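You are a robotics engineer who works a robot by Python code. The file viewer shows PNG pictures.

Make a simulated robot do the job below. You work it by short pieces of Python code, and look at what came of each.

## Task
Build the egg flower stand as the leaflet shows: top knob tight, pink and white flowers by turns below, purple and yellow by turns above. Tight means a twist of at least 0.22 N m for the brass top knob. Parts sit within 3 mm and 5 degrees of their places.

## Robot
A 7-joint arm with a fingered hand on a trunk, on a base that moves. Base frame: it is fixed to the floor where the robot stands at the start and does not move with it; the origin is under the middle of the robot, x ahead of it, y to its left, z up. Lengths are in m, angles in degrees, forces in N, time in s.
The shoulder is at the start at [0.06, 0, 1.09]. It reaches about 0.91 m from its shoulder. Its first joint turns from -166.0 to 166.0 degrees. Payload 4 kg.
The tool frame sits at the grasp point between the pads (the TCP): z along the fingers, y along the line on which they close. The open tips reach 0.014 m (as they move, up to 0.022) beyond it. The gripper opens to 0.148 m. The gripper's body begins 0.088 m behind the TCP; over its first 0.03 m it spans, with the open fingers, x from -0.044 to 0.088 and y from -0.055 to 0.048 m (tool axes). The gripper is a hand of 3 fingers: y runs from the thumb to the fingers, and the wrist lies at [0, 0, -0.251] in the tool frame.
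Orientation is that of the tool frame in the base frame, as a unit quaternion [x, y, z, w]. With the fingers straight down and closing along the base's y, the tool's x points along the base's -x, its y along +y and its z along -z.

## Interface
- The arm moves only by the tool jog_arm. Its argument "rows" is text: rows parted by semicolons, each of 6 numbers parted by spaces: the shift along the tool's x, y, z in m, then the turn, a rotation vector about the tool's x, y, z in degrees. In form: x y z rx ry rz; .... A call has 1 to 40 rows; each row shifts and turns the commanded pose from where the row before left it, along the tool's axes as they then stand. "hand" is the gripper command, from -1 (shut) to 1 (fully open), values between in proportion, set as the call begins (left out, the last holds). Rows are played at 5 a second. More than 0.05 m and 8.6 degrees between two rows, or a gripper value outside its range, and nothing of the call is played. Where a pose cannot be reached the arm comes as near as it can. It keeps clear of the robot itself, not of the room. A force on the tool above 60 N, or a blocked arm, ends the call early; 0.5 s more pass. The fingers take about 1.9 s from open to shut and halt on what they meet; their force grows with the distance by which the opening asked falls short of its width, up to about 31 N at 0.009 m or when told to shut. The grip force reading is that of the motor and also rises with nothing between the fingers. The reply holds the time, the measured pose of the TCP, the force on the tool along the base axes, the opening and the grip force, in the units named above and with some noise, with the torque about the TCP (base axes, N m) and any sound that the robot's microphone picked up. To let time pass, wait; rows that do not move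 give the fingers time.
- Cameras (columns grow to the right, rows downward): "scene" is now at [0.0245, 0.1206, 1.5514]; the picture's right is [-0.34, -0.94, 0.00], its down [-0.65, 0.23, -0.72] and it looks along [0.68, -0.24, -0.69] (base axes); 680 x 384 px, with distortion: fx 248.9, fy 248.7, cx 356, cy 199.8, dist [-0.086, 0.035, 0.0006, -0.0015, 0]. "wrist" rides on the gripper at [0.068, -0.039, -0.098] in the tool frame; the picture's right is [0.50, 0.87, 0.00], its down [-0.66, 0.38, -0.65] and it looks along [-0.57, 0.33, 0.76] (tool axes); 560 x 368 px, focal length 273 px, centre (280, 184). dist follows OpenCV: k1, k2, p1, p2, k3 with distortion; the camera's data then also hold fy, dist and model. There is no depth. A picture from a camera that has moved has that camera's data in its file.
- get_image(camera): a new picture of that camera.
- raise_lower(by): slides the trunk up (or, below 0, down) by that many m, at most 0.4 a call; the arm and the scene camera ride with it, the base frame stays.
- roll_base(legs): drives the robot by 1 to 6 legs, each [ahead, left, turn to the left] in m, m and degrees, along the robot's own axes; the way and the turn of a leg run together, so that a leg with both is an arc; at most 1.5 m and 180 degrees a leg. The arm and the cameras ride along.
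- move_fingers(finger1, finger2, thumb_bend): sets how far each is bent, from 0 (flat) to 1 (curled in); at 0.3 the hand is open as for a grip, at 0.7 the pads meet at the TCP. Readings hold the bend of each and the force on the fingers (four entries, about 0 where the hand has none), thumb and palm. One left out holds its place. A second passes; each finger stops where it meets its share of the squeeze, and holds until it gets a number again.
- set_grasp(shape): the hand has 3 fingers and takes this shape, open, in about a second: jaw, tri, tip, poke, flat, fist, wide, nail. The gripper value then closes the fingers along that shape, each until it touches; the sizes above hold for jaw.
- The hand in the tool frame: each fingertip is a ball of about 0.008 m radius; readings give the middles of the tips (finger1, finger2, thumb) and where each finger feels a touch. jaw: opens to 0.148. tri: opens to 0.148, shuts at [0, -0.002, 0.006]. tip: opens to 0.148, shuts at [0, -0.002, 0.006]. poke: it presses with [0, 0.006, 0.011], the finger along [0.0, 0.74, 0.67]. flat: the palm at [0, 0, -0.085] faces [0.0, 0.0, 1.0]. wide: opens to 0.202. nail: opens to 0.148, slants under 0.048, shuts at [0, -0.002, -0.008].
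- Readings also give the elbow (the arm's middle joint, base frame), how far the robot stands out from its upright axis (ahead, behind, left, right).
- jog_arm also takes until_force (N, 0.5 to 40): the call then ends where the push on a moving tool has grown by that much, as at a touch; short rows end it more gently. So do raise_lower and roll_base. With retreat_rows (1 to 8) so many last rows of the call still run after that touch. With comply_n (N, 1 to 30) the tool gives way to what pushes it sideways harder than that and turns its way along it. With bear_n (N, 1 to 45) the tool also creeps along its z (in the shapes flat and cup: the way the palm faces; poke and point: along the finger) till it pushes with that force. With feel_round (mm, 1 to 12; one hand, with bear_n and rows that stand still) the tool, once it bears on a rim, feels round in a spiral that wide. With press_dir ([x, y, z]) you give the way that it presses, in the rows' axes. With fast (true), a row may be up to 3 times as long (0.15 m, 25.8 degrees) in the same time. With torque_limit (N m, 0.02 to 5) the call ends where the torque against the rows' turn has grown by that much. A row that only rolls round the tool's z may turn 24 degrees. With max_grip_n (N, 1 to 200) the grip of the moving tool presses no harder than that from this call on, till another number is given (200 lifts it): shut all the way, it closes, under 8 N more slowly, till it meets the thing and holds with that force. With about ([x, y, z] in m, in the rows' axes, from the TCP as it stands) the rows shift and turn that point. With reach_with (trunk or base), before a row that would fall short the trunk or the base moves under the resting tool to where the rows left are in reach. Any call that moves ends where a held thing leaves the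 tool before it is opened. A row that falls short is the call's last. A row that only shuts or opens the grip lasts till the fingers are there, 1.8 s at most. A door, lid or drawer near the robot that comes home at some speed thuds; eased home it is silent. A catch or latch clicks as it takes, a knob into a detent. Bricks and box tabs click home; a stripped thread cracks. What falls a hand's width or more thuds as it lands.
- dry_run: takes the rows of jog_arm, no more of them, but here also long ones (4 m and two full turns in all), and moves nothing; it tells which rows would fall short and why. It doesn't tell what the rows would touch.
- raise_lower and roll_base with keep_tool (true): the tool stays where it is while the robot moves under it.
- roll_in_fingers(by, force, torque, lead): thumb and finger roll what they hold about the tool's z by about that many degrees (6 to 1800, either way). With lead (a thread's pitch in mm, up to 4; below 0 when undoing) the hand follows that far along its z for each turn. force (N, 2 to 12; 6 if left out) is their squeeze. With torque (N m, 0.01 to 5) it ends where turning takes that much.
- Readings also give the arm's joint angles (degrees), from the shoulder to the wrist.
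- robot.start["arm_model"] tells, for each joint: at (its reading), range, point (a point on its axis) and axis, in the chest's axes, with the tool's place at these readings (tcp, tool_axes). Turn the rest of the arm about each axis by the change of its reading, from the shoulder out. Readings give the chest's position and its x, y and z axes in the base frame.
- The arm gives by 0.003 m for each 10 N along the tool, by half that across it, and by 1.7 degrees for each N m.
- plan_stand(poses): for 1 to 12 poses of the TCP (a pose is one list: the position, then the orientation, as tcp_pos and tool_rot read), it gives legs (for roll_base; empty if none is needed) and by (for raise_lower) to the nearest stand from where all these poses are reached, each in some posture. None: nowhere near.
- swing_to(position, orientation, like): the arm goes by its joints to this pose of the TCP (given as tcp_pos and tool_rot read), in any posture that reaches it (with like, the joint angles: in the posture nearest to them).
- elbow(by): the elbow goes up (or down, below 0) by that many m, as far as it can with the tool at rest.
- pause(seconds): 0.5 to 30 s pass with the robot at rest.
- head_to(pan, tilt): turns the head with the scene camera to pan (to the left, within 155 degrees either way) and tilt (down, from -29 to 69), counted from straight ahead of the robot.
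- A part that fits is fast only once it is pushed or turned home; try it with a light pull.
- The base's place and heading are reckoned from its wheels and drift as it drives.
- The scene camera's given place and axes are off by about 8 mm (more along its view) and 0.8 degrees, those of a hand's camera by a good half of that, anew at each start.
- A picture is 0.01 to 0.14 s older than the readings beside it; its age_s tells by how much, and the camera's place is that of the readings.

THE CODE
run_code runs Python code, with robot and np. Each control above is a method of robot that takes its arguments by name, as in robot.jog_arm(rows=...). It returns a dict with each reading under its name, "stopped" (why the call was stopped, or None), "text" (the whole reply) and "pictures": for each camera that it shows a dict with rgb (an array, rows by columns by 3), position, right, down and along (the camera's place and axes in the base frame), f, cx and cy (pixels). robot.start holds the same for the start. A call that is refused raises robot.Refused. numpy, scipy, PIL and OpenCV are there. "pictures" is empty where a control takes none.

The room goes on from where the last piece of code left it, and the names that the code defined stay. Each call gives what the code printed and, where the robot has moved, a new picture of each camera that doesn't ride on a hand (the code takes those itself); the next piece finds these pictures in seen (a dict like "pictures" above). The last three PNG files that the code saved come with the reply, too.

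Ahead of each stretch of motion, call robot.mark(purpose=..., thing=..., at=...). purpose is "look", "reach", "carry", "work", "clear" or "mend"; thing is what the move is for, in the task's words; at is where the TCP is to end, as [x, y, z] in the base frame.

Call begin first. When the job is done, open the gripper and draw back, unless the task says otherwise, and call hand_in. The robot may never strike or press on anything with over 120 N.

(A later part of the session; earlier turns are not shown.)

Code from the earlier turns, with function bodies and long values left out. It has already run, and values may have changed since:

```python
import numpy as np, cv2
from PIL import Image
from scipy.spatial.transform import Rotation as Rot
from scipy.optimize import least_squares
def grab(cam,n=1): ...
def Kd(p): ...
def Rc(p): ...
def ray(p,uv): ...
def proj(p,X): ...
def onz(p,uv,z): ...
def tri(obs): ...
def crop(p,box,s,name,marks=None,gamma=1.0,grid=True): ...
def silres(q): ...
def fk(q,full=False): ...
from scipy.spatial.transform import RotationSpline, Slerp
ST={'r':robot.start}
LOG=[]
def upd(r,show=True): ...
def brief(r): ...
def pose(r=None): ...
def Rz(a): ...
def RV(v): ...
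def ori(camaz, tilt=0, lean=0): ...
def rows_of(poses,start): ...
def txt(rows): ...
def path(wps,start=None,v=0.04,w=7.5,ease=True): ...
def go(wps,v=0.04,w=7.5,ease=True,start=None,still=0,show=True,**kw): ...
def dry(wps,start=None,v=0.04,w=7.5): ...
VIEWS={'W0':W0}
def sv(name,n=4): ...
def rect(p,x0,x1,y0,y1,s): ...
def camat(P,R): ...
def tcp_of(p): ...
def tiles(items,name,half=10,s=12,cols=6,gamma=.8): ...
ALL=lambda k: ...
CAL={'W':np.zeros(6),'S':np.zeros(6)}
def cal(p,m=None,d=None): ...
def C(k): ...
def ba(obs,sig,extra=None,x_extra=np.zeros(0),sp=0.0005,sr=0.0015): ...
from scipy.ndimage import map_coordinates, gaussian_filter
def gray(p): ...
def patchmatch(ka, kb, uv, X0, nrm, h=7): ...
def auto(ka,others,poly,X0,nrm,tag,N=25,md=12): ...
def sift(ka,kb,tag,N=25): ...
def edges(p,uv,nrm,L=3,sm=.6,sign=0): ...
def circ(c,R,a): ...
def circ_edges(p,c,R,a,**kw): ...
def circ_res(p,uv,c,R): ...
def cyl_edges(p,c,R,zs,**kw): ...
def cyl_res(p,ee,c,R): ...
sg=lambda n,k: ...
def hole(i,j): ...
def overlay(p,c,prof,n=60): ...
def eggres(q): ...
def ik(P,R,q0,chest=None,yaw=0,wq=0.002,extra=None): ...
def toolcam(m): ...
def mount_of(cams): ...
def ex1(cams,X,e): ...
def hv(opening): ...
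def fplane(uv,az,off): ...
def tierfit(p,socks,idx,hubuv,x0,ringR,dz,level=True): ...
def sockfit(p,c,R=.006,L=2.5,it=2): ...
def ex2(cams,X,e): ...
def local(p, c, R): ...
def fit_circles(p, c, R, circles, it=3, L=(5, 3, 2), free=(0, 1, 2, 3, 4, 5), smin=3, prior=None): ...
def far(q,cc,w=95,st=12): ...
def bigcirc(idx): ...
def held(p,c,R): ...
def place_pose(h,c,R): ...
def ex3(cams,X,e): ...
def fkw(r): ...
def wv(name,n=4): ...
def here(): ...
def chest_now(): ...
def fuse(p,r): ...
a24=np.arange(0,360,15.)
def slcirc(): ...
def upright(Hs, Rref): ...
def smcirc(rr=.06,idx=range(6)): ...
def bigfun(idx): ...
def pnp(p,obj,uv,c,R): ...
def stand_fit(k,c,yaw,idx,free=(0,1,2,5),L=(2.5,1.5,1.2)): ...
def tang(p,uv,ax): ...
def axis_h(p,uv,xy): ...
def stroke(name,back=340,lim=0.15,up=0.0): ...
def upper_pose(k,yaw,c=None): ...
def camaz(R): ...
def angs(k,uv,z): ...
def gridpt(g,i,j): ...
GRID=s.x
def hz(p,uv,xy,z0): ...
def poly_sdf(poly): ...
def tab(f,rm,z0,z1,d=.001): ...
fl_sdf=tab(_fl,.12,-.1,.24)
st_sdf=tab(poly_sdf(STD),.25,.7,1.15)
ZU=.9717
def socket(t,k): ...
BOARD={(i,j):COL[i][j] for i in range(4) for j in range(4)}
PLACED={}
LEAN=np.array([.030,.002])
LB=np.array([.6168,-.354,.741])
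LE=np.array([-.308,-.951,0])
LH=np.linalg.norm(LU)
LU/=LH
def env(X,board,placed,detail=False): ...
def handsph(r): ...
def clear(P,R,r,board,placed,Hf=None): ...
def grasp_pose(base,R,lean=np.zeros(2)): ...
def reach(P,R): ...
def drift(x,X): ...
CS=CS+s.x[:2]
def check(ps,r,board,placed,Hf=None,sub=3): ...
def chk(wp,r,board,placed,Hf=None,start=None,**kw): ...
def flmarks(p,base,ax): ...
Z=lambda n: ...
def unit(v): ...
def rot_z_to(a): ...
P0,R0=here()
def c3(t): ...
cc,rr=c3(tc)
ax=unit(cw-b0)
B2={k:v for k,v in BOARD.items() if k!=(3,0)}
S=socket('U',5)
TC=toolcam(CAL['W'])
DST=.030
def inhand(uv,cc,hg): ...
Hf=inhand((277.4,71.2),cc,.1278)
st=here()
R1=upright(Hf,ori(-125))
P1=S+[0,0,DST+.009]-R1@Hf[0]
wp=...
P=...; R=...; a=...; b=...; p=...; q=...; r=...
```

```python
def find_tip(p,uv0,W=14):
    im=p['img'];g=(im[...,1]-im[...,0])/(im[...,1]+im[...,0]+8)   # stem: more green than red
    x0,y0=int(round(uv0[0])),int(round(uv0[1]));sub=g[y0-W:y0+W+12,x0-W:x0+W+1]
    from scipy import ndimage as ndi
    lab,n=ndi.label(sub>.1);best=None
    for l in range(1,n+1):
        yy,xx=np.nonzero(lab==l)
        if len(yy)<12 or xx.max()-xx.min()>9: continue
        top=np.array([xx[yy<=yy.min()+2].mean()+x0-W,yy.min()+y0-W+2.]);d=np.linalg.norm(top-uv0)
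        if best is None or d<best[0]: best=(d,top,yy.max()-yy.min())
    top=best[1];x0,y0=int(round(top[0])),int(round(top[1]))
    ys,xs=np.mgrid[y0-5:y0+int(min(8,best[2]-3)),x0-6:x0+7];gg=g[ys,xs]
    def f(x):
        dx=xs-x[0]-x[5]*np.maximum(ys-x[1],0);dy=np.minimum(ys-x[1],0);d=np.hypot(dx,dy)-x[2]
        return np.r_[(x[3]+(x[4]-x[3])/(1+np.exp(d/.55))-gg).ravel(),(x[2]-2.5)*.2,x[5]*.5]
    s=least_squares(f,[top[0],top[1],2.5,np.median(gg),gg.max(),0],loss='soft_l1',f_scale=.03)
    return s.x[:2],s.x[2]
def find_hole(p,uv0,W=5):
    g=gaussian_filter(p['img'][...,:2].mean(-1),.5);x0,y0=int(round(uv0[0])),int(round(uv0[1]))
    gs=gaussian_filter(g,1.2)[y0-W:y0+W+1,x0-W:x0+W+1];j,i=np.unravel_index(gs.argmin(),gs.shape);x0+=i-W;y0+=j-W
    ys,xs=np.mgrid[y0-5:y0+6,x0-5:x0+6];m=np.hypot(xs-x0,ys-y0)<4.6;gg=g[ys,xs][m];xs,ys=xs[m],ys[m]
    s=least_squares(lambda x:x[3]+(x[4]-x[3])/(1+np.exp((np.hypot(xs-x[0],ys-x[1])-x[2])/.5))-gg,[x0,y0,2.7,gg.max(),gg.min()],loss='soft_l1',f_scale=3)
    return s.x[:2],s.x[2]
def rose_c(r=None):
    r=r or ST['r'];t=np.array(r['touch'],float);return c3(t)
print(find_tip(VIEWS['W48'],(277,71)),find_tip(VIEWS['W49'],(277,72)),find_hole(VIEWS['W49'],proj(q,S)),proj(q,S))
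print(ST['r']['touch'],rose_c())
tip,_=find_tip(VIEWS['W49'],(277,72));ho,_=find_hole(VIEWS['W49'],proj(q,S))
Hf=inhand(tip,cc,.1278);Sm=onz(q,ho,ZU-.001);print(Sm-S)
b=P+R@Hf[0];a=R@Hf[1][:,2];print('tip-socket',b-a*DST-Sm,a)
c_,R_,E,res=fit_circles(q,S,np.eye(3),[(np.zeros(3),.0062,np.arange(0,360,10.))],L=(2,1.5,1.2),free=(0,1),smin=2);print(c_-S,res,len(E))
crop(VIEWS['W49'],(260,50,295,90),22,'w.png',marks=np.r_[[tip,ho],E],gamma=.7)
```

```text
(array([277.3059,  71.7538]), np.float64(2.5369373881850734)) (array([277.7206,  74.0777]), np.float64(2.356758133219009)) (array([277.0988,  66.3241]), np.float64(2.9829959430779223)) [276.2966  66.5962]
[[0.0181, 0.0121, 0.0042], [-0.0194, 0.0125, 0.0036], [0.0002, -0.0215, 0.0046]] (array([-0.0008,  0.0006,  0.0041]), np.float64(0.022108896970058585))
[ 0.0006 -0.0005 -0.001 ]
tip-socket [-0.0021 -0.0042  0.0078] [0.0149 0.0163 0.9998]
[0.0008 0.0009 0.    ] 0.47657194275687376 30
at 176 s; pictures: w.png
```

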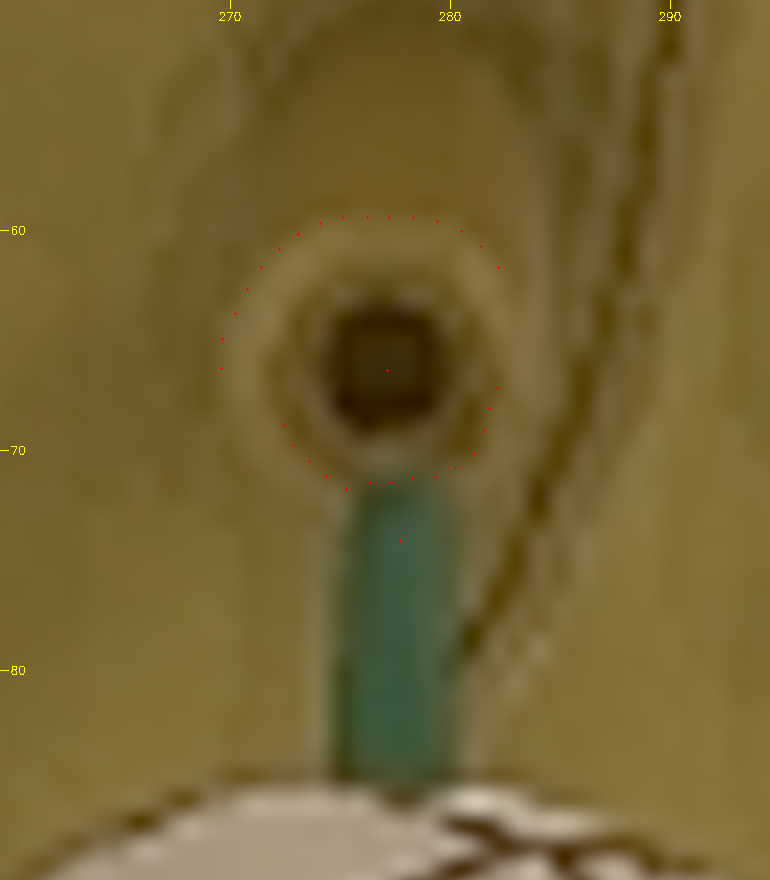

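```python
def look_tip(name,S,Hf,cc,hg,show=True,tip=None,ho=None):
    p=wv(name) if name not in VIEWS else VIEWS[name];q=C(name);P,R=tcp_of(VIEWS[name])
    if tip is None: tip,_=find_tip(VIEWS[name],proj(TC,Hf[0]-Hf[1][:,2]*DST))
    H=inhand(tip,cc,hg);hp=proj(q,S)
    if ho is None: ho,hr=find_hole(VIEWS[name],hp,W=4)
    Sm=onz(q,ho,S[2]);b=P+R@H[0];a=R@H[1][:,2]
    print(name,'tip',tip,'hole',ho,'socket-model mm',(Sm-S)*1e3,'tip-socket mm',(b-a*DST-Sm)*1e3,'tip-model',(b-a*DST-S)*1e3,'axis',a)
    if show:
        x,y=np.round(tip);crop(VIEWS[name],(x-25,y-30,x+25,y+20),14,'w.png',marks=np.r_[[tip,ho],proj(q,circ(S,.0062,a24))],gamma=.7)
    return H,Sm,(P,R)
Hf,Sm,st=look_tip('W49',S,Hf,cc,.1278,show=False)
R1=upright(Hf,st[1]);P1=Sm+[0,0,DST+.0035]-R1@Hf[0];print((P1-st[0])*1e3)
r=go([(P1,R1)],start=st,v=.004,w=2)
Hf,Sm2,st=look_tip('W50',S,Hf,cc,.1278)
```

```text
W49 tip [277.7206  74.0777] hole [277.0988  66.3241] socket-model mm [ 0.7685 -0.2335  0.    ] tip-socket mm [-2.2822 -4.4631  6.8414] tip-model [-1.5137 -4.6966  6.8414] axis [0.0149 0.0163 0.9998]
[-0.1322  1.8239 -3.2812]
t 176.6 stop None P [0.7091, -0.222, 1.1358] F [-0.5, 0.5, 0.1] T [-0.01, -0.01, -0.01] open 0.0415 grip 5.0 [4.5, 4.3, 0.1, 0.1, 3.2, 0.0] q [15.6, 27.7, -12.1, 77.4, 8.6, 75.8, 36.7]
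   err mm [ 0.2913  0.826  -0.9615] deg [-0.0734 -0.3301 -0.0284]
W50 tip [277.5679  74.1928] hole [276.0938  74.0991] socket-model mm [0.1741 0.1856 0.    ] tip-socket mm [ 1.7236 -0.0686  3.4473] tip-model [1.8977 0.117  3.4473] axis [-0.0045  0.0014  1.    ]
at 177 s; pictures: scene, w.png
```

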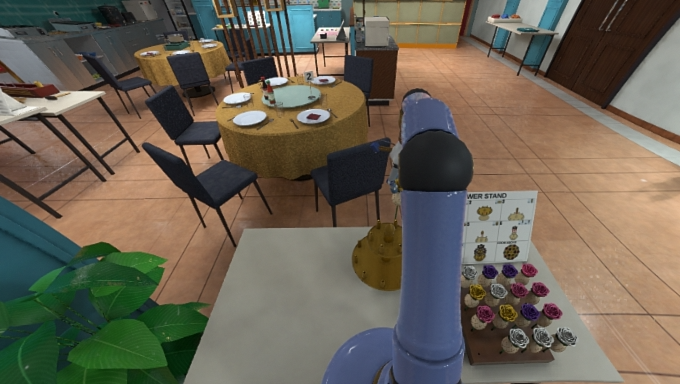

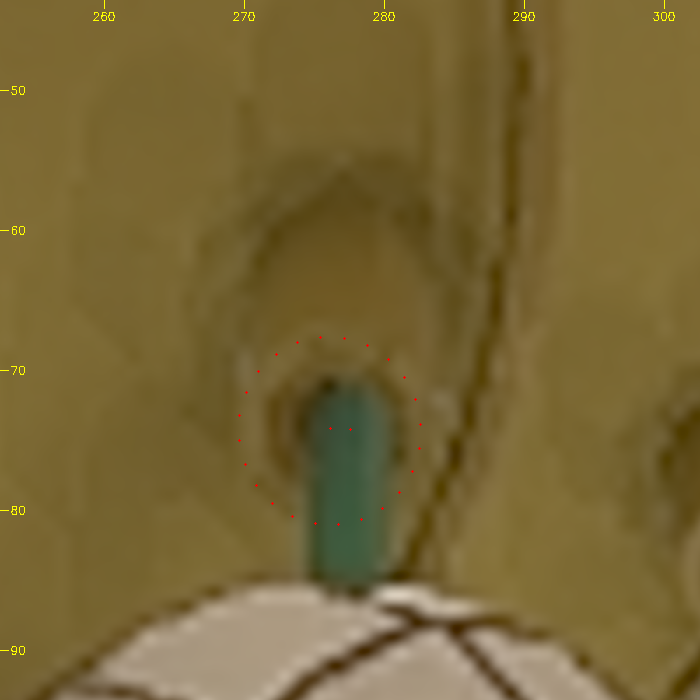

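```python
P,R=st
d=np.array([-.0012,-.0003,0])
pts=[P+d+[0,0,-.002],P+d+[0,0,-.005],P+d+[0,0,-.009]]+[P+d+[0,0,-.009-.005*k] for k in range(1,7)]
r=upd(robot.jog_arm(rows=txt(rows_of([(x,R) for x in pts],st)),until_force=2))
print(r['text'])
p=wv('W51');P,R=tcp_of(VIEWS['W51']);b=P+R@Hf[0];print('h0-socket',(b-S)*1e3)
crop(p,(220,50,340,170),7,'w.png',gamma=.7)
```

```text
t 178.8 stop None P [0.7081, -0.2213, 1.097] F [0.3, -0.3, 0.0] T [-0.03, 0.01, -0.03] open 0.041 grip 5.5 [4.2, 4.6, 0.1, 0.1, 3.0, 0.0] q [15.6, 28.9, -11.9, 82.4, 9.1, 69.5, 36.0]
time: 178.8
tcp_pos: [0.7081, -0.2213, 1.097]
tool_rot: [0.976, 0.215, 0.014, -0.018]
ft_force: [0.3, -0.3, 0.0]
wrist_torque: [-0.03, 0.01, -0.03]
opening: 0.041
finger_force: 5.5
shape: jaw
bend: [0.59, 0.59, 0.59]
finger forces: [4.2, 4.6, 0.1, 0.1, 3.0, 0.0]
fingertips: [[0.0241, 0.0149, 0.006], [-0.0245, 0.0133, 0.0052], [0.0004, -0.0273, 0.0049]]
touch: [[0.0181, 0.0126, 0.0046], [-0.0195, 0.0127, 0.0045], [-0.0001, -0.0208, 0.0038]]
joint angles: [15.6, 28.9, -11.9, 82.4, 9.1, 69.5, 36.0]
elbow: [0.4263, -0.0862, 1.4293]
joints allow a turn about the tool's z of: [170.0, -250.0]
trunk travel left (down, up): [-0.586, 0.004]
robot x, y, heading: [0.1781, -0.0291, -0.3]
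stands out: [0.597, 0.313, 0.315, 0.291]
chest position: [0.1793, -0.0293, 1.1506]
chest axes: [[1.0, 0.0012, -0.0002], [-0.0012, 1.0, 0.0], [0.0002, 0.0, 1.0]]
head pan, tilt: [-19.7, 43.8]
h0-socket [ 1.1872  0.1911 -6.2314]
at 179 s; pictures: scene, w.png
```

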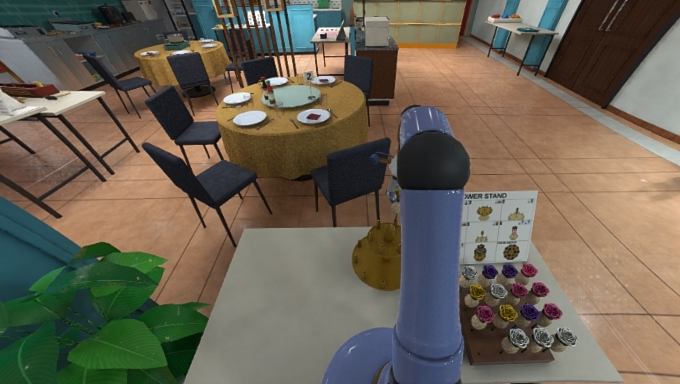

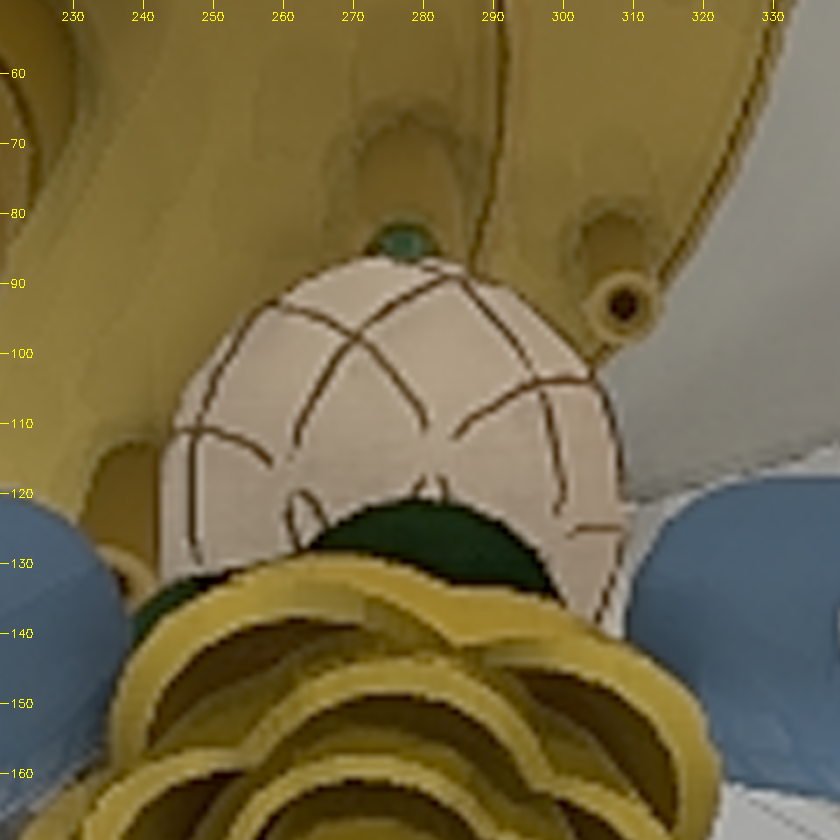

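```python
st=(P,R)
pts=[P+[0,0,-.003*k] for k in range(1,6)]
r=upd(robot.jog_arm(rows=txt(rows_of([(x,R) for x in pts],st)),until_force=2))
print(r['text'])
p=wv('W52');P,R=tcp_of(VIEWS['W52']);b=P+R@Hf[0];print('h0-socket',(b-S)*1e3)
a=crop(VIEWS['W51'],(220,60,330,220),5,None,gamma=.7);b=crop(VIEWS['W52'],(220,60,330,220),5,None,gamma=.7)
Image.fromarray(np.hstack([a,b])).save('w.png')
```

```text
t 179.9 stop stopped in row 3: the force on the tool changed by as much as was asked; the commanded pose now lies on the row's line, as far along as the tool got P [0.7079, -0.2239, 1.096] F [-0.7, 0.1, 0.5] T [-0.01, -0.02, 0.0] open 0.0401 grip 4.4 [4.4, 4.2, 0.1, 0.0, 2.9, 0.0] q [15.6, 29.0, -11.9, 82.8, 9.1, 69.1, 35.9]
time: 179.9
tcp_pos: [0.7079, -0.2239, 1.096]
tool_rot: [0.976, 0.214, 0.015, -0.019]
ft_force: [-0.7, 0.1, 0.5]
wrist_torque: [-0.01, -0.02, 0.0]
opening: 0.0401
finger_force: 4.4
shape: jaw
bend: [0.59, 0.59, 0.59]
finger forces: [4.4, 4.2, 0.1, 0.0, 2.9, 0.0]
fingertips: [[0.0254, 0.0138, 0.0062], [-0.0249, 0.0157, 0.0048], [0.0, -0.0251, 0.0057]]
touch: [[0.019, 0.0128, 0.0048], [-0.018, 0.0131, 0.0036], [0.0006, -0.0193, 0.0043]]
joint angles: [15.6, 29.0, -11.9, 82.8, 9.1, 69.1, 35.9]
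elbow: [0.4263, -0.0862, 1.4293]
joints allow a turn about the tool's z of: [170.0, -250.0]
trunk travel left (down, up): [-0.586, 0.004]
robot x, y, heading: [0.1781, -0.029, -0.3]
stands out: [0.597, 0.313, 0.315, 0.291]
chest position: [0.1792, -0.0292, 1.1506]
chest axes: [[1.0, 0.0013, 0.0], [-0.0013, 1.0, 0.0], [0.0, 0.0, 1.0]]
head pan, tilt: [-19.7, 43.8]
stopped in row 3: the force on the tool changed by as much as was asked; the commanded pose now lies on the row's line, as far along as the tool got
h0-socket [ 0.6398 -0.4762 -7.8297]
at 180 s; pictures: scene, w.png
```

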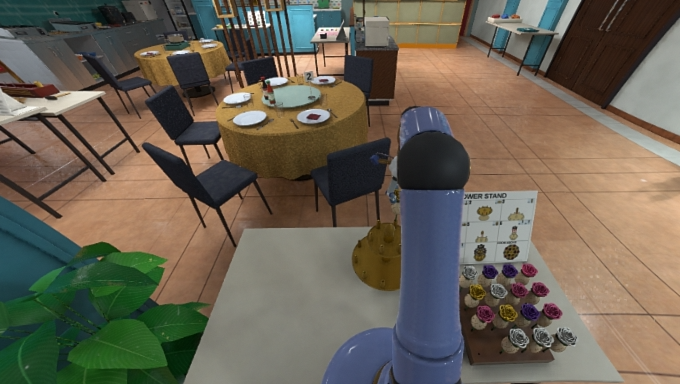

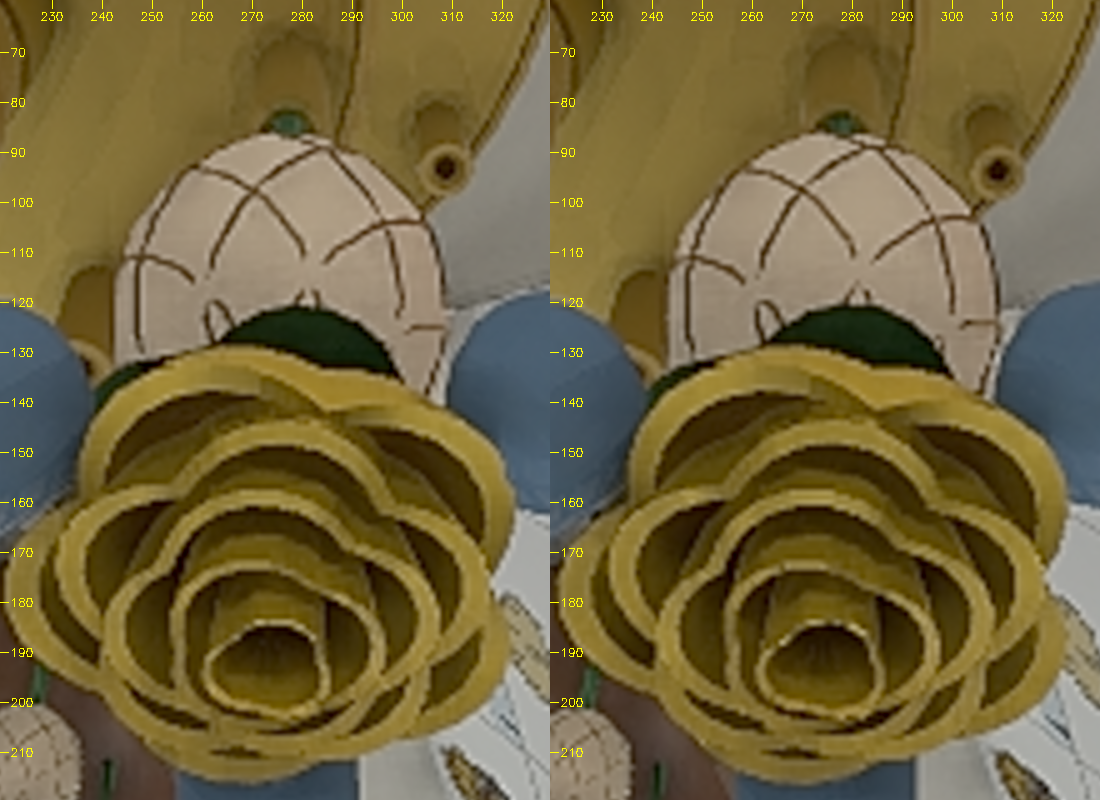

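```python
for l in LOG:
    if l.get('touch') is not None and 'fingertips' in l:
        try:
            t=np.array(l['touch'],float);f=np.array(l['fingertips'])
            if t.shape==(3,3): print(l['time'],l['shape'],'tip r %.4f z %.4f | touch r %.4f z %.4f'%(np.linalg.norm(f[:,:2],axis=1).mean(),f[:,2].mean(),np.linalg.norm(t[:,:2],axis=1).mean(),t[:,2].mean()),l['finger_force'])
        except Exception as e: print(l['time'],l['touch'])
```

```text
18.8 [None, None, [0.0, -0.0234, 0.0144]]
20.8 fingers tip r 0.0202 z 0.0091 | touch r 0.0145 z 0.0104 12.2
23.6 fingers tip r 0.0193 z 0.0084 | touch r 0.0142 z 0.0088 10.6
27.3 fingers tip r 0.0193 z 0.0083 | touch r 0.0143 z 0.0082 10.6
30.4 fingers tip r 0.0193 z 0.0083 | touch r 0.0143 z 0.0086 11.3
33.8 fingers tip r 0.0187 z 0.0086 | touch r 0.0141 z 0.0088 10.5
40.3 fingers tip r 0.0187 z 0.0086 | touch r 0.0140 z 0.0089 11.1
40.8 fingers tip r 0.0189 z 0.0083 | touch r 0.0141 z 0.0089 11.5
51.7 jaw tip r 0.0215 z 0.0058 | touch r 0.0158 z 0.0071 13.3
54.0 jaw tip r 0.0193 z 0.0047 | touch r 0.0148 z 0.0052 25.6
57.2 jaw tip r 0.0189 z 0.0044 | touch r 0.0146 z 0.0048 25.9
58.7 jaw tip r 0.0192 z 0.0048 | touch r 0.0141 z 0.0051 26.0
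62.5 jaw tip r 0.0200 z 0.0054 | touch r 0.0148 z 0.0059 16.0
66.8 jaw tip r 0.0194 z 0.0050 | touch r 0.0153 z 0.0050 16.3
76.4 jaw tip r 0.0204 z 0.0051 | touch r 0.0155 z 0.0051 10.7
80.2 jaw tip r 0.0209 z 0.0048 | touch r 0.0153 z 0.0049 11.8
82.4 jaw tip r 0.0205 z 0.0049 | touch r 0.0153 z 0.0050 12.0
85.5 jaw tip r 0.0203 z 0.0053 | touch r 0.0159 z 0.0053 12.6
94.9 jaw tip r 0.0218 z 0.0055 | touch r 0.0174 z 0.0042 10.2
98.5 jaw tip r 0.0219 z 0.0062 | touch r 0.0176 z 0.0043 10.2
101.4 jaw tip r 0.0220 z 0.0051 | touch r 0.0172 z 0.0038 9.8
102.1 jaw tip r 0.0214 z 0.0047 | touch r 0.0170 z 0.0042 15.8
106.4 jaw tip r 0.0217 z 0.0048 | touch r 0.0169 z 0.0036 16.4
113.4 jaw tip r 0.0208 z 0.0050 | touch r 0.0160 z 0.0039 16.3
118.0 jaw tip r 0.0207 z 0.0049 | touch r 0.0159 z 0.0042 15.6
124.4 jaw tip r 0.0203 z 0.0054 | touch r 0.0149 z 0.0042 12.6
130.7 jaw tip r 0.0195 z 0.0053 | touch r 0.0155 z 0.0039 17.9
136.4 jaw tip r 0.0207 z 0.0056 | touch r 0.0159 z 0.0041 17.8
142.6 jaw tip r 0.0206 z 0.0052 | touch r 0.0162 z 0.0041 18.1
148.0 jaw tip r 0.0224 z 0.0060 | touch r 0.0164 z 0.0050 12.8
151.7 jaw tip r 0.0213 z 0.0052 | touch r 0.0164 z 0.0044 18.5
154.8 jaw tip r 0.0207 z 0.0047 | touch r 0.0165 z 0.0043 25.6
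159.2 jaw tip r 0.0205 z 0.0048 | touch r 0.0161 z 0.0042 26.2
170.9 jaw tip r 0.0280 z 0.0061 | touch r 0.0223 z 0.0037 4.7
172.6 jaw tip r 0.0280 z 0.0061 | touch r 0.0224 z 0.0041 4.8
176.1 jaw tip r 0.0280 z 0.0052 | touch r 0.0221 z 0.0041 5.0
176.6 jaw tip r 0.0280 z 0.0052 | touch r 0.0221 z 0.0045 5.0
178.8 jaw tip r 0.0278 z 0.0054 | touch r 0.0220 z 0.0043 5.5
179.9 jaw tip r 0.0278 z 0.0056 | touch r 0.0215 z 0.0042 4.4
at 180 s; pictures: none, as the robot has not moved
```

```python
DST=.028;SEAT=-.0078
PLACED[('U',5)]='Y'
def gp(ij,R,hg): return gridpt(GRID,*ij)+np.r_[LEAN*hg,hg]-R@[0,0,.0055]
def pickclr(ij,R,hg,r,board=None,d=None,L=.05):
    board=BOARD if board is None else board;B={k:v for k,v in board.items() if k!=ij};P=gp(ij,R,hg);d=np.array([0,0,1.]) if d is None else d
    return min(clear(P+d*s,R,r,B,PLACED) for s in np.linspace(0,L,6))
for hg in(.126,.131):
    print(hg,[(a,round(pickclr((0,1),ori(a),hg,.033)[0]*1e3,1)) for a in range(-175,-90,5)])
print(gridpt(GRID,0,1),GRID)
```

```text
0.126 [(-175, np.float64(-8.4)), (-170, np.float64(-9.0)), (-165, np.float64(-8.7)), (-160, np.float64(-7.6)), (-155, np.float64(-5.8)), (-150, np.float64(-3.4)), (-145, np.float64(-0.4)), (-140, np.float64(3.0)), (-135, np.float64(1.1)), (-130, np.float64(-2.2)), (-125, np.float64(-4.9)), (-120, np.float64(-7.0)), (-115, np.float64(-8.5)), (-110, np.float64(-9.2)), (-105, np.float64(-9.0)), (-100, np.float64(-8.0)), (-95, np.float64(-6.2))]
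0.131 [(-175, np.float64(-5.3)), (-170, np.float64(-5.8)), (-165, np.float64(-5.6)), (-160, np.float64(-4.8)), (-155, np.float64(-3.2)), (-150, np.float64(-1.1)), (-145, np.float64(1.5)), (-140, np.float64(4.4)), (-135, np.float64(2.8)), (-130, np.float64(0.0)), (-125, np.float64(-2.3)), (-120, np.float64(-4.3)), (-115, np.float64(-5.4)), (-110, np.float64(-5.9)), (-105, np.float64(-5.7)), (-100, np.float64(-5.1)), (-95, np.float64(-3.6))]
[ 0.4476 -0.452   0.7748] [ 0.2761 -0.322   0.7748 -0.1872  0.0681]
at 180 s; pictures: none, as the robot has not moved
```

```python
def release_go(wp,op=.054,nz=1,st=None,v=.042,up=.035,tool_up=False,mark=None,run=True):
    st=st or here();d=-st[1][:,2] if tool_up else np.array([0,0,1.])
    wp=[(st[0]+d*up,st[1])]+wp
    ps,_=path(wp,st,v=v)
    c=check([st]+ps,op/2+.008,BOARD,PLACED);print('check',c)
    c2=check(ps[1:],op/2+.008,BOARD,PLACED);print('check later rows',c2)
    if not run: print(robot.dry_run(rows=txt(rows_of(ps,st)))['text']);return
    # opening and lifting clear, then on to the next flower
    rows=np.r_[np.zeros((nz,6)),rows_of(ps,st)]
    r=upd(robot.jog_arm(rows=txt(rows),hand=hv(op)))
    P,R=pose();print('   err mm',(P-ps[-1][0])*1000,'deg',np.degrees(Rot.from_matrix(R@ps[-1][1].T).as_rotvec()));return r
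ij=(0,1);hg=.131;Rp=ori(-138.5);Pg=gp(ij,Rp,hg)
st=here()
wp=[(st[0]+[-.07,-.06,.03],ori(-130)),(Pg+[.025,.02,.095],ori(-137)),(Pg+[0,0,.03],Rp)]
release_go(wp,st=st,run=False)
```

```text
check ((np.float64(-0.0004), ('U', 5), 0, 'row', 1), 'reach', np.float64(0.475), np.float64(0.55))
check later rows ((np.float64(0.0032), ('U', 5), 0, 'row', 0), 'reach', np.float64(0.475), np.float64(0.549))
every row is in reach
fingertips at the last pose, as now bent (base frame): [[0.478, -0.46, 0.935], [0.43, -0.47, 0.936], [0.446, -0.425, 0.936]]
at 180 s; pictures: scene
```

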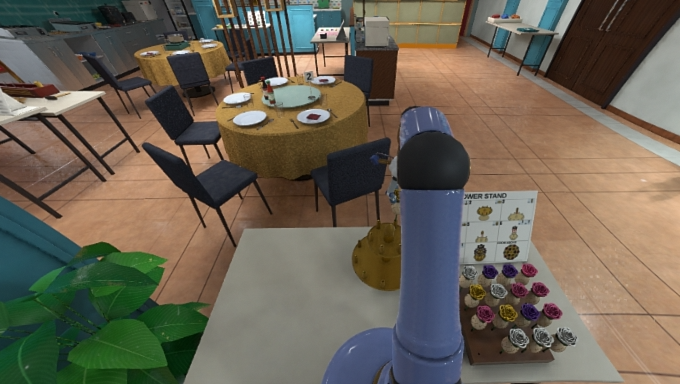

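```python
LEANS={}
def env(X,board,placed,detail=False):
    out={}
    for ij in board:
        d=X-gridpt(GRID,*ij);out[ij]=fl_sdf(np.linalg.norm(d[:,:2]-np.clip(d[:,2:3],-.03,.142)*LEANS.get(ij,LEAN),axis=1),d[:,2])
    for tk in placed:
        d=X-socket(*tk)-[0,0,SEAT];out[tk]=fl_sdf(np.linalg.norm(d[:,:2]-np.clip(d[:,2:3]+.028,0,.17)*LEANS.get(tk,np.zeros(2)),axis=1),d[:,2])-(0 if tk in LEANS else .002)
    out['stand']=st_sdf(np.linalg.norm(X[:,:2]-CS,axis=1),X[:,2])
    d=X-LB;a=np.clip(d@LE,0,.42);b=np.clip(d@LU,0,LH);out['leaflet']=np.linalg.norm(d-a[:,None]*LE-b[:,None]*LU,axis=1)-.003
    out['table']=X[:,2]-.7395
    return out
wp=[(st[0]+[-.06,-.055,.045],ori(-130)),(Pg+[.03,.025,.105],ori(-137)),(Pg+[0,0,.03],Rp)]
robot.mark(purpose='clear',thing='yellow flower',at=list(map(float,st[0]+[0,0,.04])))
r=upd(robot.jog_arm(rows=Z(1),hand=hv(.054)))
robot.mark(purpose='reach',thing='purple flower',at=list(map(float,Pg)))
wp=[(st[0]+[0,0,.04],st[1])]+wp
chk(wp,.035,BOARD,PLACED,start=st,v=.042)
r=go(wp,start=st,v=.042)
def look_rose(name,ij,hg=None,box=None,s=5):
    p=wv(name) if name not in VIEWS else VIEWS[name];q=C(name);b=gridpt(GRID,*ij);m=flmarks(q,b,np.r_[LEANS.get(ij,LEAN),1]);x,y=np.round(m[:24].mean(0))
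    crop(p,box or (x-110,y-80,x+110,y+70),s,'w.png',marks=m,gamma=.6)
    P,R=tcp_of(VIEWS[name]);return P,R
st=look_rose('W53',ij);print((st[0]-Pg)*1e3)
```

```text
t 181.0 stop None P [0.7079, -0.2239, 1.096] F [0.1, 0.2, 0.6] T [0.01, 0.02, -0.02] open 0.0537 grip 0.1 [0.0, 0.0, 0.0, 0.0, 0.1, 0.1] q [15.6, 29.0, -11.9, 82.8, 9.1, 69.1, 35.9]
check ((np.float64(0.0018), ('U', 5), 12, 'row', 0), 'reach', np.float64(0.475), np.float64(0.556))
t 184.5 stop None P [0.451, -0.4504, 0.9399] F [-0.1, -0.4, -0.1] T [-0.03, 0.04, 0.03] open 0.0541 grip 0.0 [0.1, 0.0, 0.0, 0.0, 0.0, 0.1] q [48.3, 37.2, -19.6, 101.4, 16.6, 44.4, 2.5]
   err mm [-0.5752  1.3116 -1.4325] deg [ 0.0911  0.2396 -0.2499]
[ 0.2431  1.0249 28.5673]
at 184 s; pictures: scene, w.png
```

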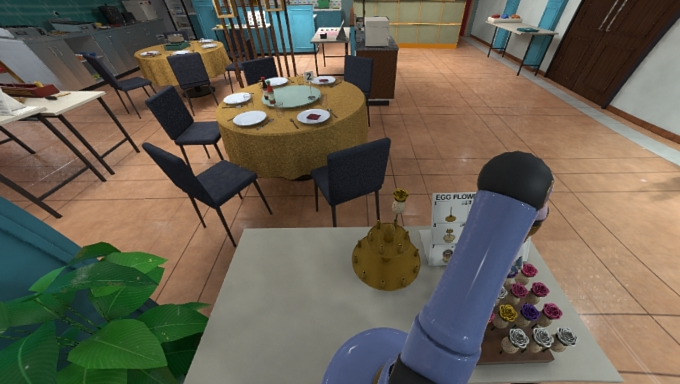

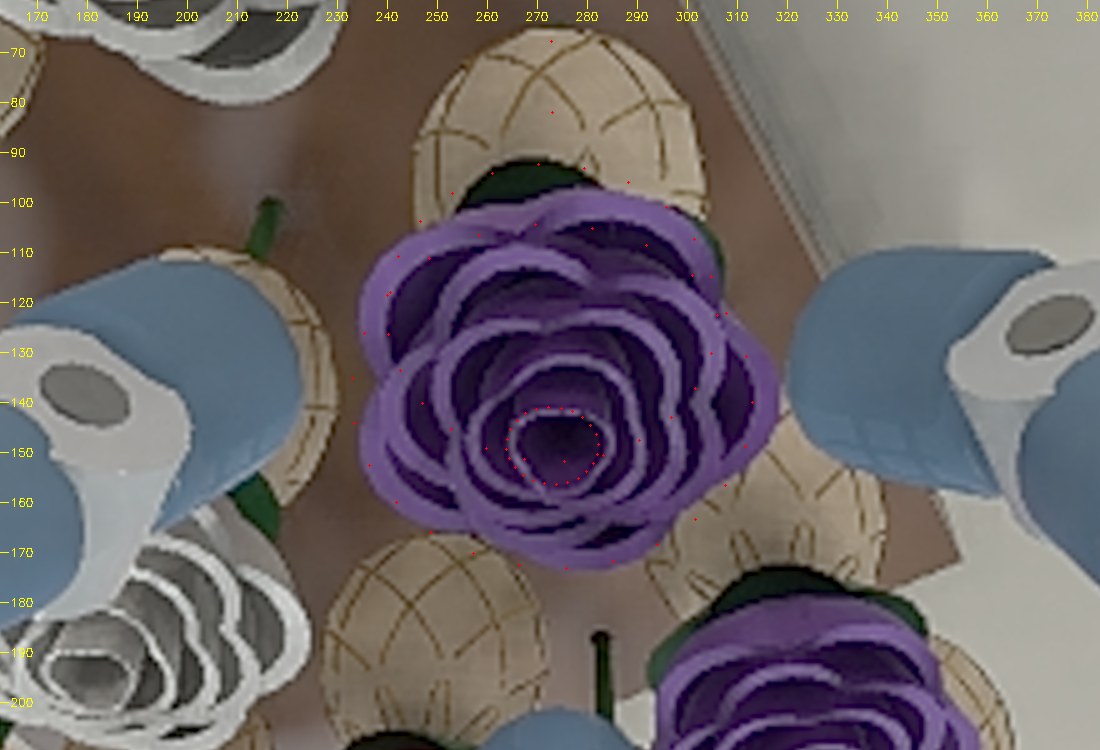

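```python
def shift_px(name,X,duv):
    q=C(name);return onz(q,proj(q,X)+np.array(duv),X[2])-X
def grasp(name,Pg,Rp,op=None,st=None,v=.014,grip=5,nz=3,via=None):
    kw={} if op is None else dict(hand=hv(op))
    go((via or [])+[(Pg,Rp)],start=st or here(),v=v,max_grip_n=grip,**kw)
    r=upd(robot.jog_arm(rows=Z(nz),hand=-1,max_grip_n=grip));print('touch',r.get('touch'),'tips',r['fingertips'])
    p=wv(name);return tcp_of(VIEWS[name])
def inhand0(ij,st):
    P0,R0=st;b0=gridpt(GRID,*ij);t=np.array(ST['r']['touch'],float);W=P0+t@R0.T
    A=2*(W[1:,:2]-W[0,:2]);b=(W[1:,:2]**2).sum(1)-(W[0,:2]**2).sum();c=np.linalg.solve(A,b);cw=np.r_[c,W[:,2].mean()]
    hg=cw[2]-b0[2];ax=unit(cw-b0);print('R',np.linalg.norm(W[0,:2]-c),'h',W[:,2]-b0[2],'lean',ax[:2])
    return (R0.T@(b0-P0),R0.T@rot_z_to(ax)),R0.T@(cw-P0),hg,ax
d=shift_px('W53',gridpt(GRID,*ij)+[0,0,.137],(1.5,0));print(d)
st=grasp('W54',Pg+d,Rp,op=.050,st=st)
Hf,cc,hg,ax=inhand0(ij,st)
Image.fromarray(VIEWS['W54']['img'].clip(0,255).astype(np.uint8)).resize((1120,736),Image.BICUBIC).save('w.png')
```

```text
[ 0.0006 -0.0006  0.    ]
t 185.7 stop None P [0.4519, -0.4518, 0.911] F [-1.5, 0.2, 0.2] T [0.05, -0.03, 0.01] open 0.0487 grip 0.0 [0.0, 0.0, 0.0, 0.1, 0.0, 0.1] q [49.3, 40.4, -18.4, 101.5, 17.9, 41.0, 1.5]
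   err mm [-0.2332  0.5445 -0.3325] deg [ 0.0911  0.2396 -0.2499]
t 186.9 stop None P [0.4518, -0.4519, 0.9109] F [0.6, -0.2, 0.5] T [-0.03, -0.01, 0.0] open 0.0431 grip 5.1 [4.2, 4.1, 0.1, 0.1, 4.4, 0.1] q [49.3, 40.4, -18.4, 101.5, 17.9, 41.0, 1.5]
touch [[0.0198, 0.0126, 0.0034], [-0.0223, 0.0103, 0.005], [-0.0009, -0.0235, 0.0045]] tips [[0.0245, 0.0149, 0.0058], [-0.0261, 0.015, 0.0053], [-0.0004, -0.0289, 0.0065]]
R 0.023840314351988134 h [0.1338 0.1323 0.1328] lean [ 0.0286 -0.0013]
at 187 s; pictures: scene, w.png
```

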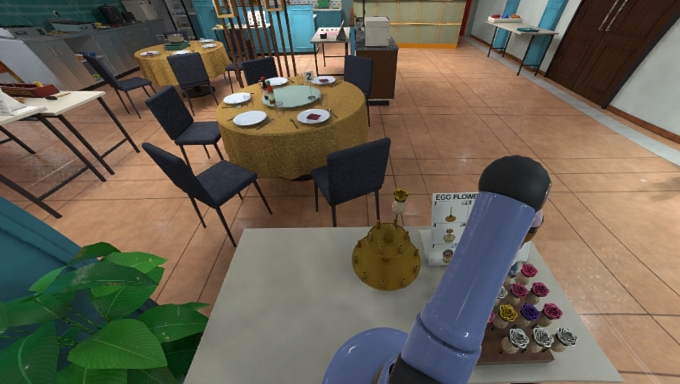

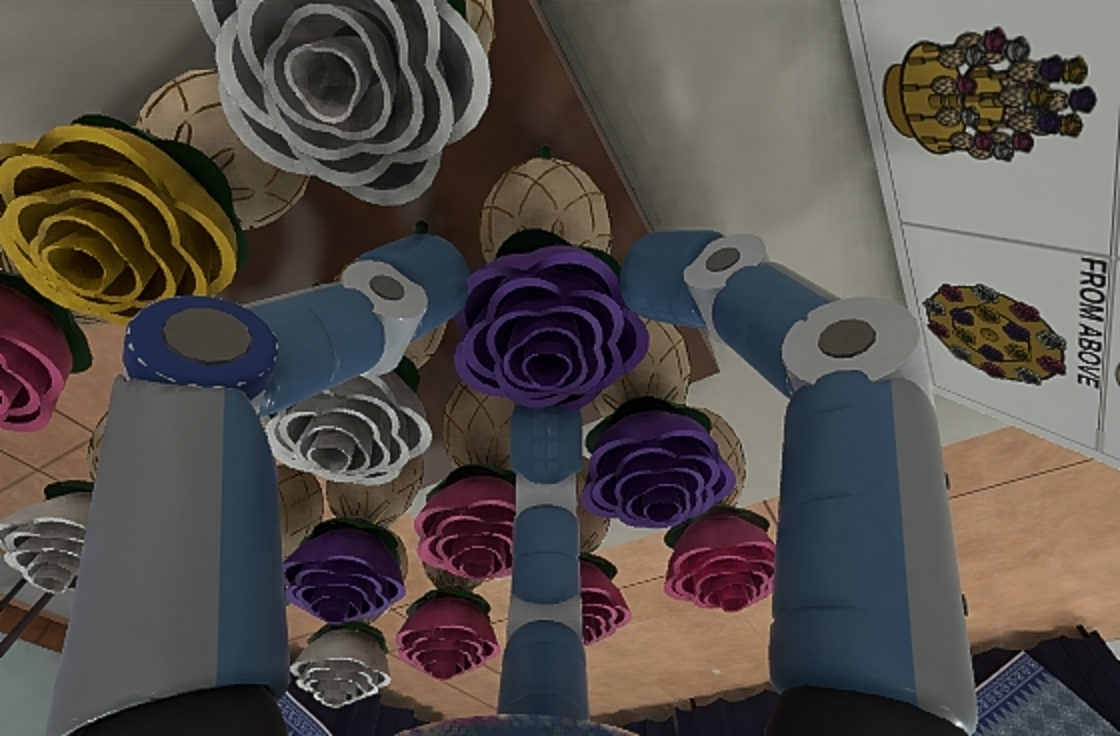

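```python
def carry(name,ij,tk,Hf,ax,st,vias,R1,hov=.014,r=.029,v=.042,run=True,minc=.004,colour=None):
    S=socket(*tk);P0,R0=st;B={k:v_ for k,v_ in BOARD.items() if k!=ij}
    P1=S+[0,0,DST+hov]-R1@Hf[0]
    pre=[(P0+ax*.008,R0),(P0+ax*.021,R0)]
    wp=[(P0+ax*.06,R0)]+vias(P0,P1)+[(P1+[0,0,.004],R1)]
    ps,_=path(wp,pre[-1],v=v);ps=pre+ps+[(P1,R1)]
    c=check(ps[2:],r,B,PLACED,Hf);print('check',c,'rows',len(ps))
    rows=rows_of(ps,st)
    if not run or c[0][0]<minc: print(robot.dry_run(rows=txt(rows))['text']);return None
    robot.mark(purpose='carry',thing=CN[BOARD[ij]]+' flower',at=list(map(float,P1-[0,0,DST+hov-SEAT])))
    rr=upd(robot.jog_arm(rows=txt(rows)));ST['col']=BOARD.pop(ij)
    P,R=pose();print('   err mm',(P-ps[-1][0])*1000,'deg',np.degrees(Rot.from_matrix(R@ps[-1][1].T).as_rotvec()),rr.get('touch'))
    wv(name);return S
CN=dict(Y='yellow',U='purple',P='pink',W='white')
tk=('U',0);R1=upright(Hf,ori(-160));Rm=lambda a:upright(Hf,ori(a))
vias=lambda P0,P1:[(P0+ax*.12+[.003,0,0],st[1]),(np.array([.50,-.385,1.13]),Rm(-144)),(np.array([.61,-.225,1.205]),Rm(-153)),(np.array([.675,-.17,1.205]),Rm(-158)),(P1+[-.004,.002,.035],R1)]
carry('W55',ij,tk,Hf,ax,st,vias,R1,run=False)
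```

```text
check ((np.float64(0.0115), 'stand', 148, 'row', 16), 'reach', np.float64(0.477), np.float64(0.573)) rows 20
every row is in reach
fingertips at the last pose, as now bent (base frame): [[0.747, -0.186, 1.147], [0.696, -0.177, 1.146], [0.729, -0.138, 1.146]]
at 187 s; pictures: scene
```

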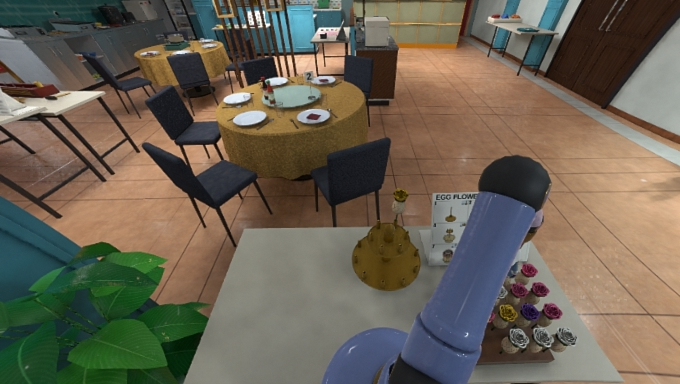

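```python
vias=lambda P0,P1:[(P0+ax*.12+[.003,0,0],st[1]),(np.array([.50,-.385,1.13]),Rm(-144)),(np.array([.61,-.22,1.208]),Rm(-153)),(np.array([.68,-.163,1.21]),Rm(-158)),(P1+[-.004,.002,.035],R1)]
S=carry('W55',ij,tk,Hf,ax,st,vias,R1)
if S is not None:
    H2,Sm,st=look_tip('W55',S,Hf,cc,hg)
    Image.fromarray(VIEWS['W55']['img'].clip(0,255).astype(np.uint8)).resize((1120,736),Image.BICUBIC).save('w2.png')
```

```text
check ((np.float64(0.0115), 'stand', 148, 'row', 16), 'reach', np.float64(0.477), np.float64(0.573)) rows 20
t 191.3 stop None P [0.7251, -0.167, 1.1512] F [-0.4, 0.4, -1.1] T [0.0, -0.04, 0.03] open 0.0429 grip 5.4 [4.0, 4.8, 0.0, 0.0, 4.7, 0.0] q [7.6, 25.2, -11.8, 78.2, 5.2, 75.4, 80.3]
   err mm [-1.4349  0.2448  0.1504] deg [-0.003  -0.1142  0.2448] [[0.0203, 0.012, 0.0032], [-0.0216, 0.011, 0.004], [-0.0015, -0.0228, 0.0034]]
W55 tip [270.9437  69.2522] hole [272.0202  60.3587] socket-model mm [1.8138 1.195  0.    ] tip-socket mm [-3.8341 -0.2657 15.4053] tip-model [-2.0203  0.9293 15.4053] axis [ 0.0049 -0.0005  1.    ]
at 191 s; pictures: scene, w.png, w2.png
```

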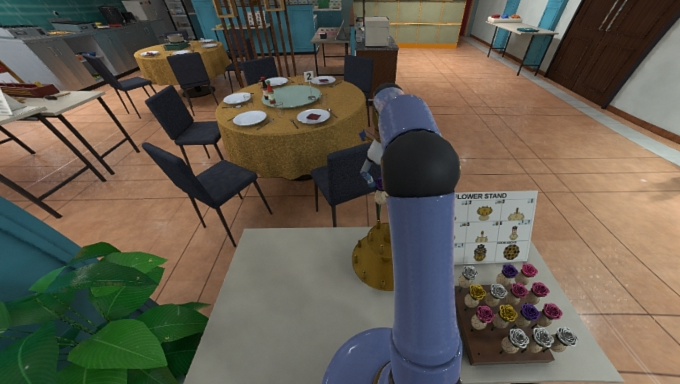

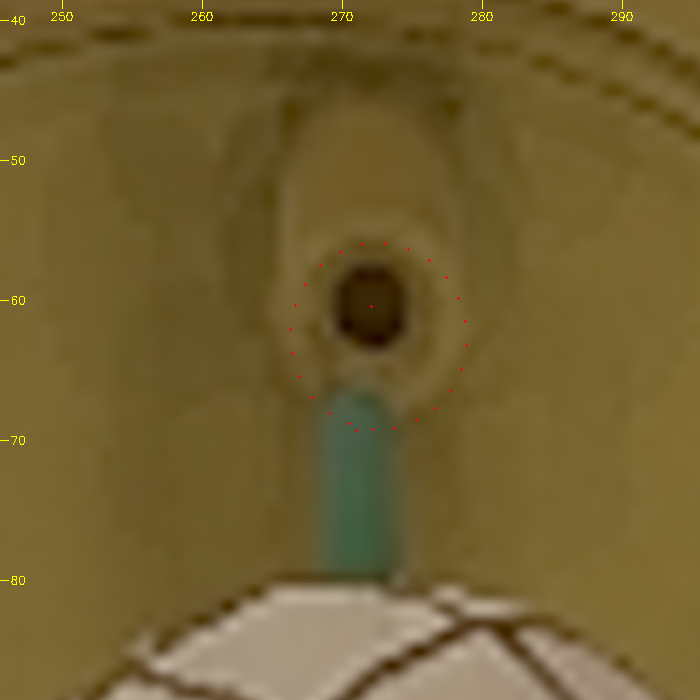

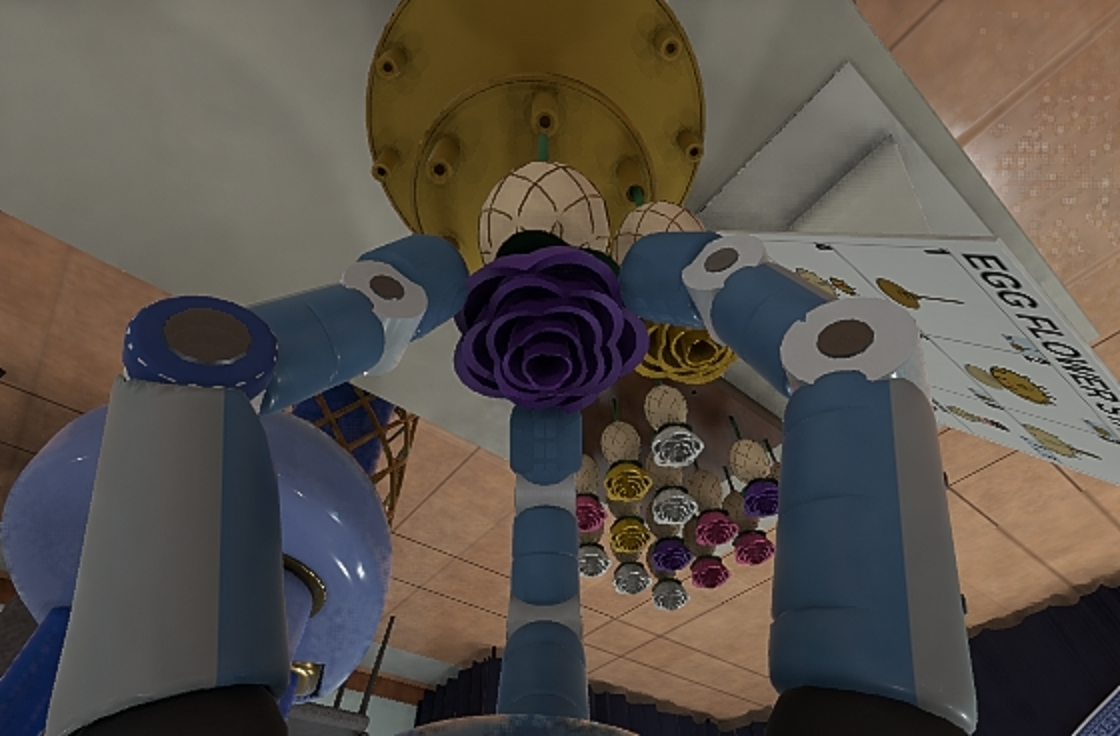

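```python
def look_tip(name,S,Hf,cc,hg,show=True,tip=None,ho=None,W=4):
    p=wv(name) if name not in VIEWS else VIEWS[name];q=C(name);P,R=tcp_of(VIEWS[name])
    if tip is None: tip,_=find_tip(VIEWS[name],proj(TC,Hf[0]-Hf[1][:,2]*DST))
    H=inhand(tip,cc,hg);hp=proj(q,S-[0,0,.002]);hr=0
    if ho is None: ho,hr=find_hole(VIEWS[name],hp,W=W)
    Sm=onz(q,ho,S[2]-.002)+[0,0,.002];b=P+R@H[0];a=R@H[1][:,2]
    print(name,'tip',tip,'hole',ho,round(hr,2),'socket-model mm',(Sm-S)*1e3,'tip-socket mm',(b-a*DST-Sm)*1e3,'tip-model',(b-a*DST-S)*1e3,'axis',a)
    if show:
        x,y=np.round(tip);A=crop(VIEWS[name],(x-23,y-28,x+23,y+18),12,None,marks=np.r_[[tip,ho],proj(q,circ(Sm,.0062,a24))],gamma=.7)
        Bm=cv2.resize(VIEWS[name]['img'].clip(0,255).astype(np.uint8),(840,552),interpolation=cv2.INTER_CUBIC)
        Image.fromarray(np.hstack([A,Bm])).save('w.png')
    return H,Sm,(P,R)
def insert(name,st,H,Sm,over=.004,uf=2,maxtilt=1.5):
    P,R=st;a=R@H[1][:,2];R1=upright(H,R) if np.degrees(np.arccos(a[2]))>maxtilt else R
    tipT=H[0]-H[1][:,2]*DST;h=(P+R@tipT-Sm)[2];a1=R1@H[1][:,2]
    at=lambda z:Sm+[0,0,z]-R1@tipT
    Rh=Slerp([0,1],Rot.from_matrix([R,R1]))(.6).as_matrix();t0=P+R@tipT
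    zs=[max(h-.007,.005),.002,-.002,-.006];z=-.006
    while z>SEAT-DST-over+.001: z=max(z-.0049,SEAT-DST-over);zs.append(z)
    ps=[(t0+.6*(Sm+[0,0,zs[0]]-t0)-Rh@tipT,Rh)]
    for z in zs:
        # the rose comes over the socket as the stem goes in
        f=np.clip(-z/.036,0,1);off=np.r_[a1[:2],0]*f*-.16*(1 if z<0 else 0)
        ps.append((at(z)+off*.8,R1))
    r=upd(robot.jog_arm(rows=txt(rows_of(ps,st)),until_force=uf))
    wv(name);P,R=tcp_of(VIEWS[name]);b=P+R@H[0];print('h0-socket mm',(b-Sm)*1e3,'(seated: %.1f)'%(SEAT*1e3),r.get('touch'))
    return P,R
def cmp2(n1,n2,box=(215,45,335,220),s=4.5):
    Image.fromarray(np.hstack([crop(VIEWS[n],box,s,None,gamma=.65) for n in(n1,n2)])).save('w.png')
H2,Sm,st=look_tip('W55',S,Hf,cc,hg,show=False)
st=insert('W56',st,H2,Sm);cmp2('W55','W56')
```

```text
W55 tip [270.9437  69.2522] hole [272.0202  60.3587] 3.03 socket-model mm [1.2944 1.0132 0.    ] tip-socket mm [-3.3147 -0.084  15.4053] tip-model [-2.0203  0.9293 15.4053] axis [ 0.0049 -0.0005  1.    ]
t 194.5 stop stopped in row 12: the force on the tool changed by as much as was asked; the commanded pose now lies on the row's line, as far along as the tool got P [0.7268, -0.167, 1.1014] F [0.1, -0.2, 0.4] T [0.01, -0.02, 0.02] open 0.0433 grip 5.2 [4.3, 4.3, 0.0, 0.1, 5.0, 0.1] q [7.6, 27.4, -11.7, 84.2, 5.8, 67.4, 79.7]
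h0-socket mm [-2.2994 -0.6573 -8.2883] (seated: -7.8) [[0.0199, 0.0106, 0.004], [-0.0212, 0.0117, 0.0042], [-0.0014, -0.0226, 0.0041]]
at 194 s; pictures: scene, w.png
```

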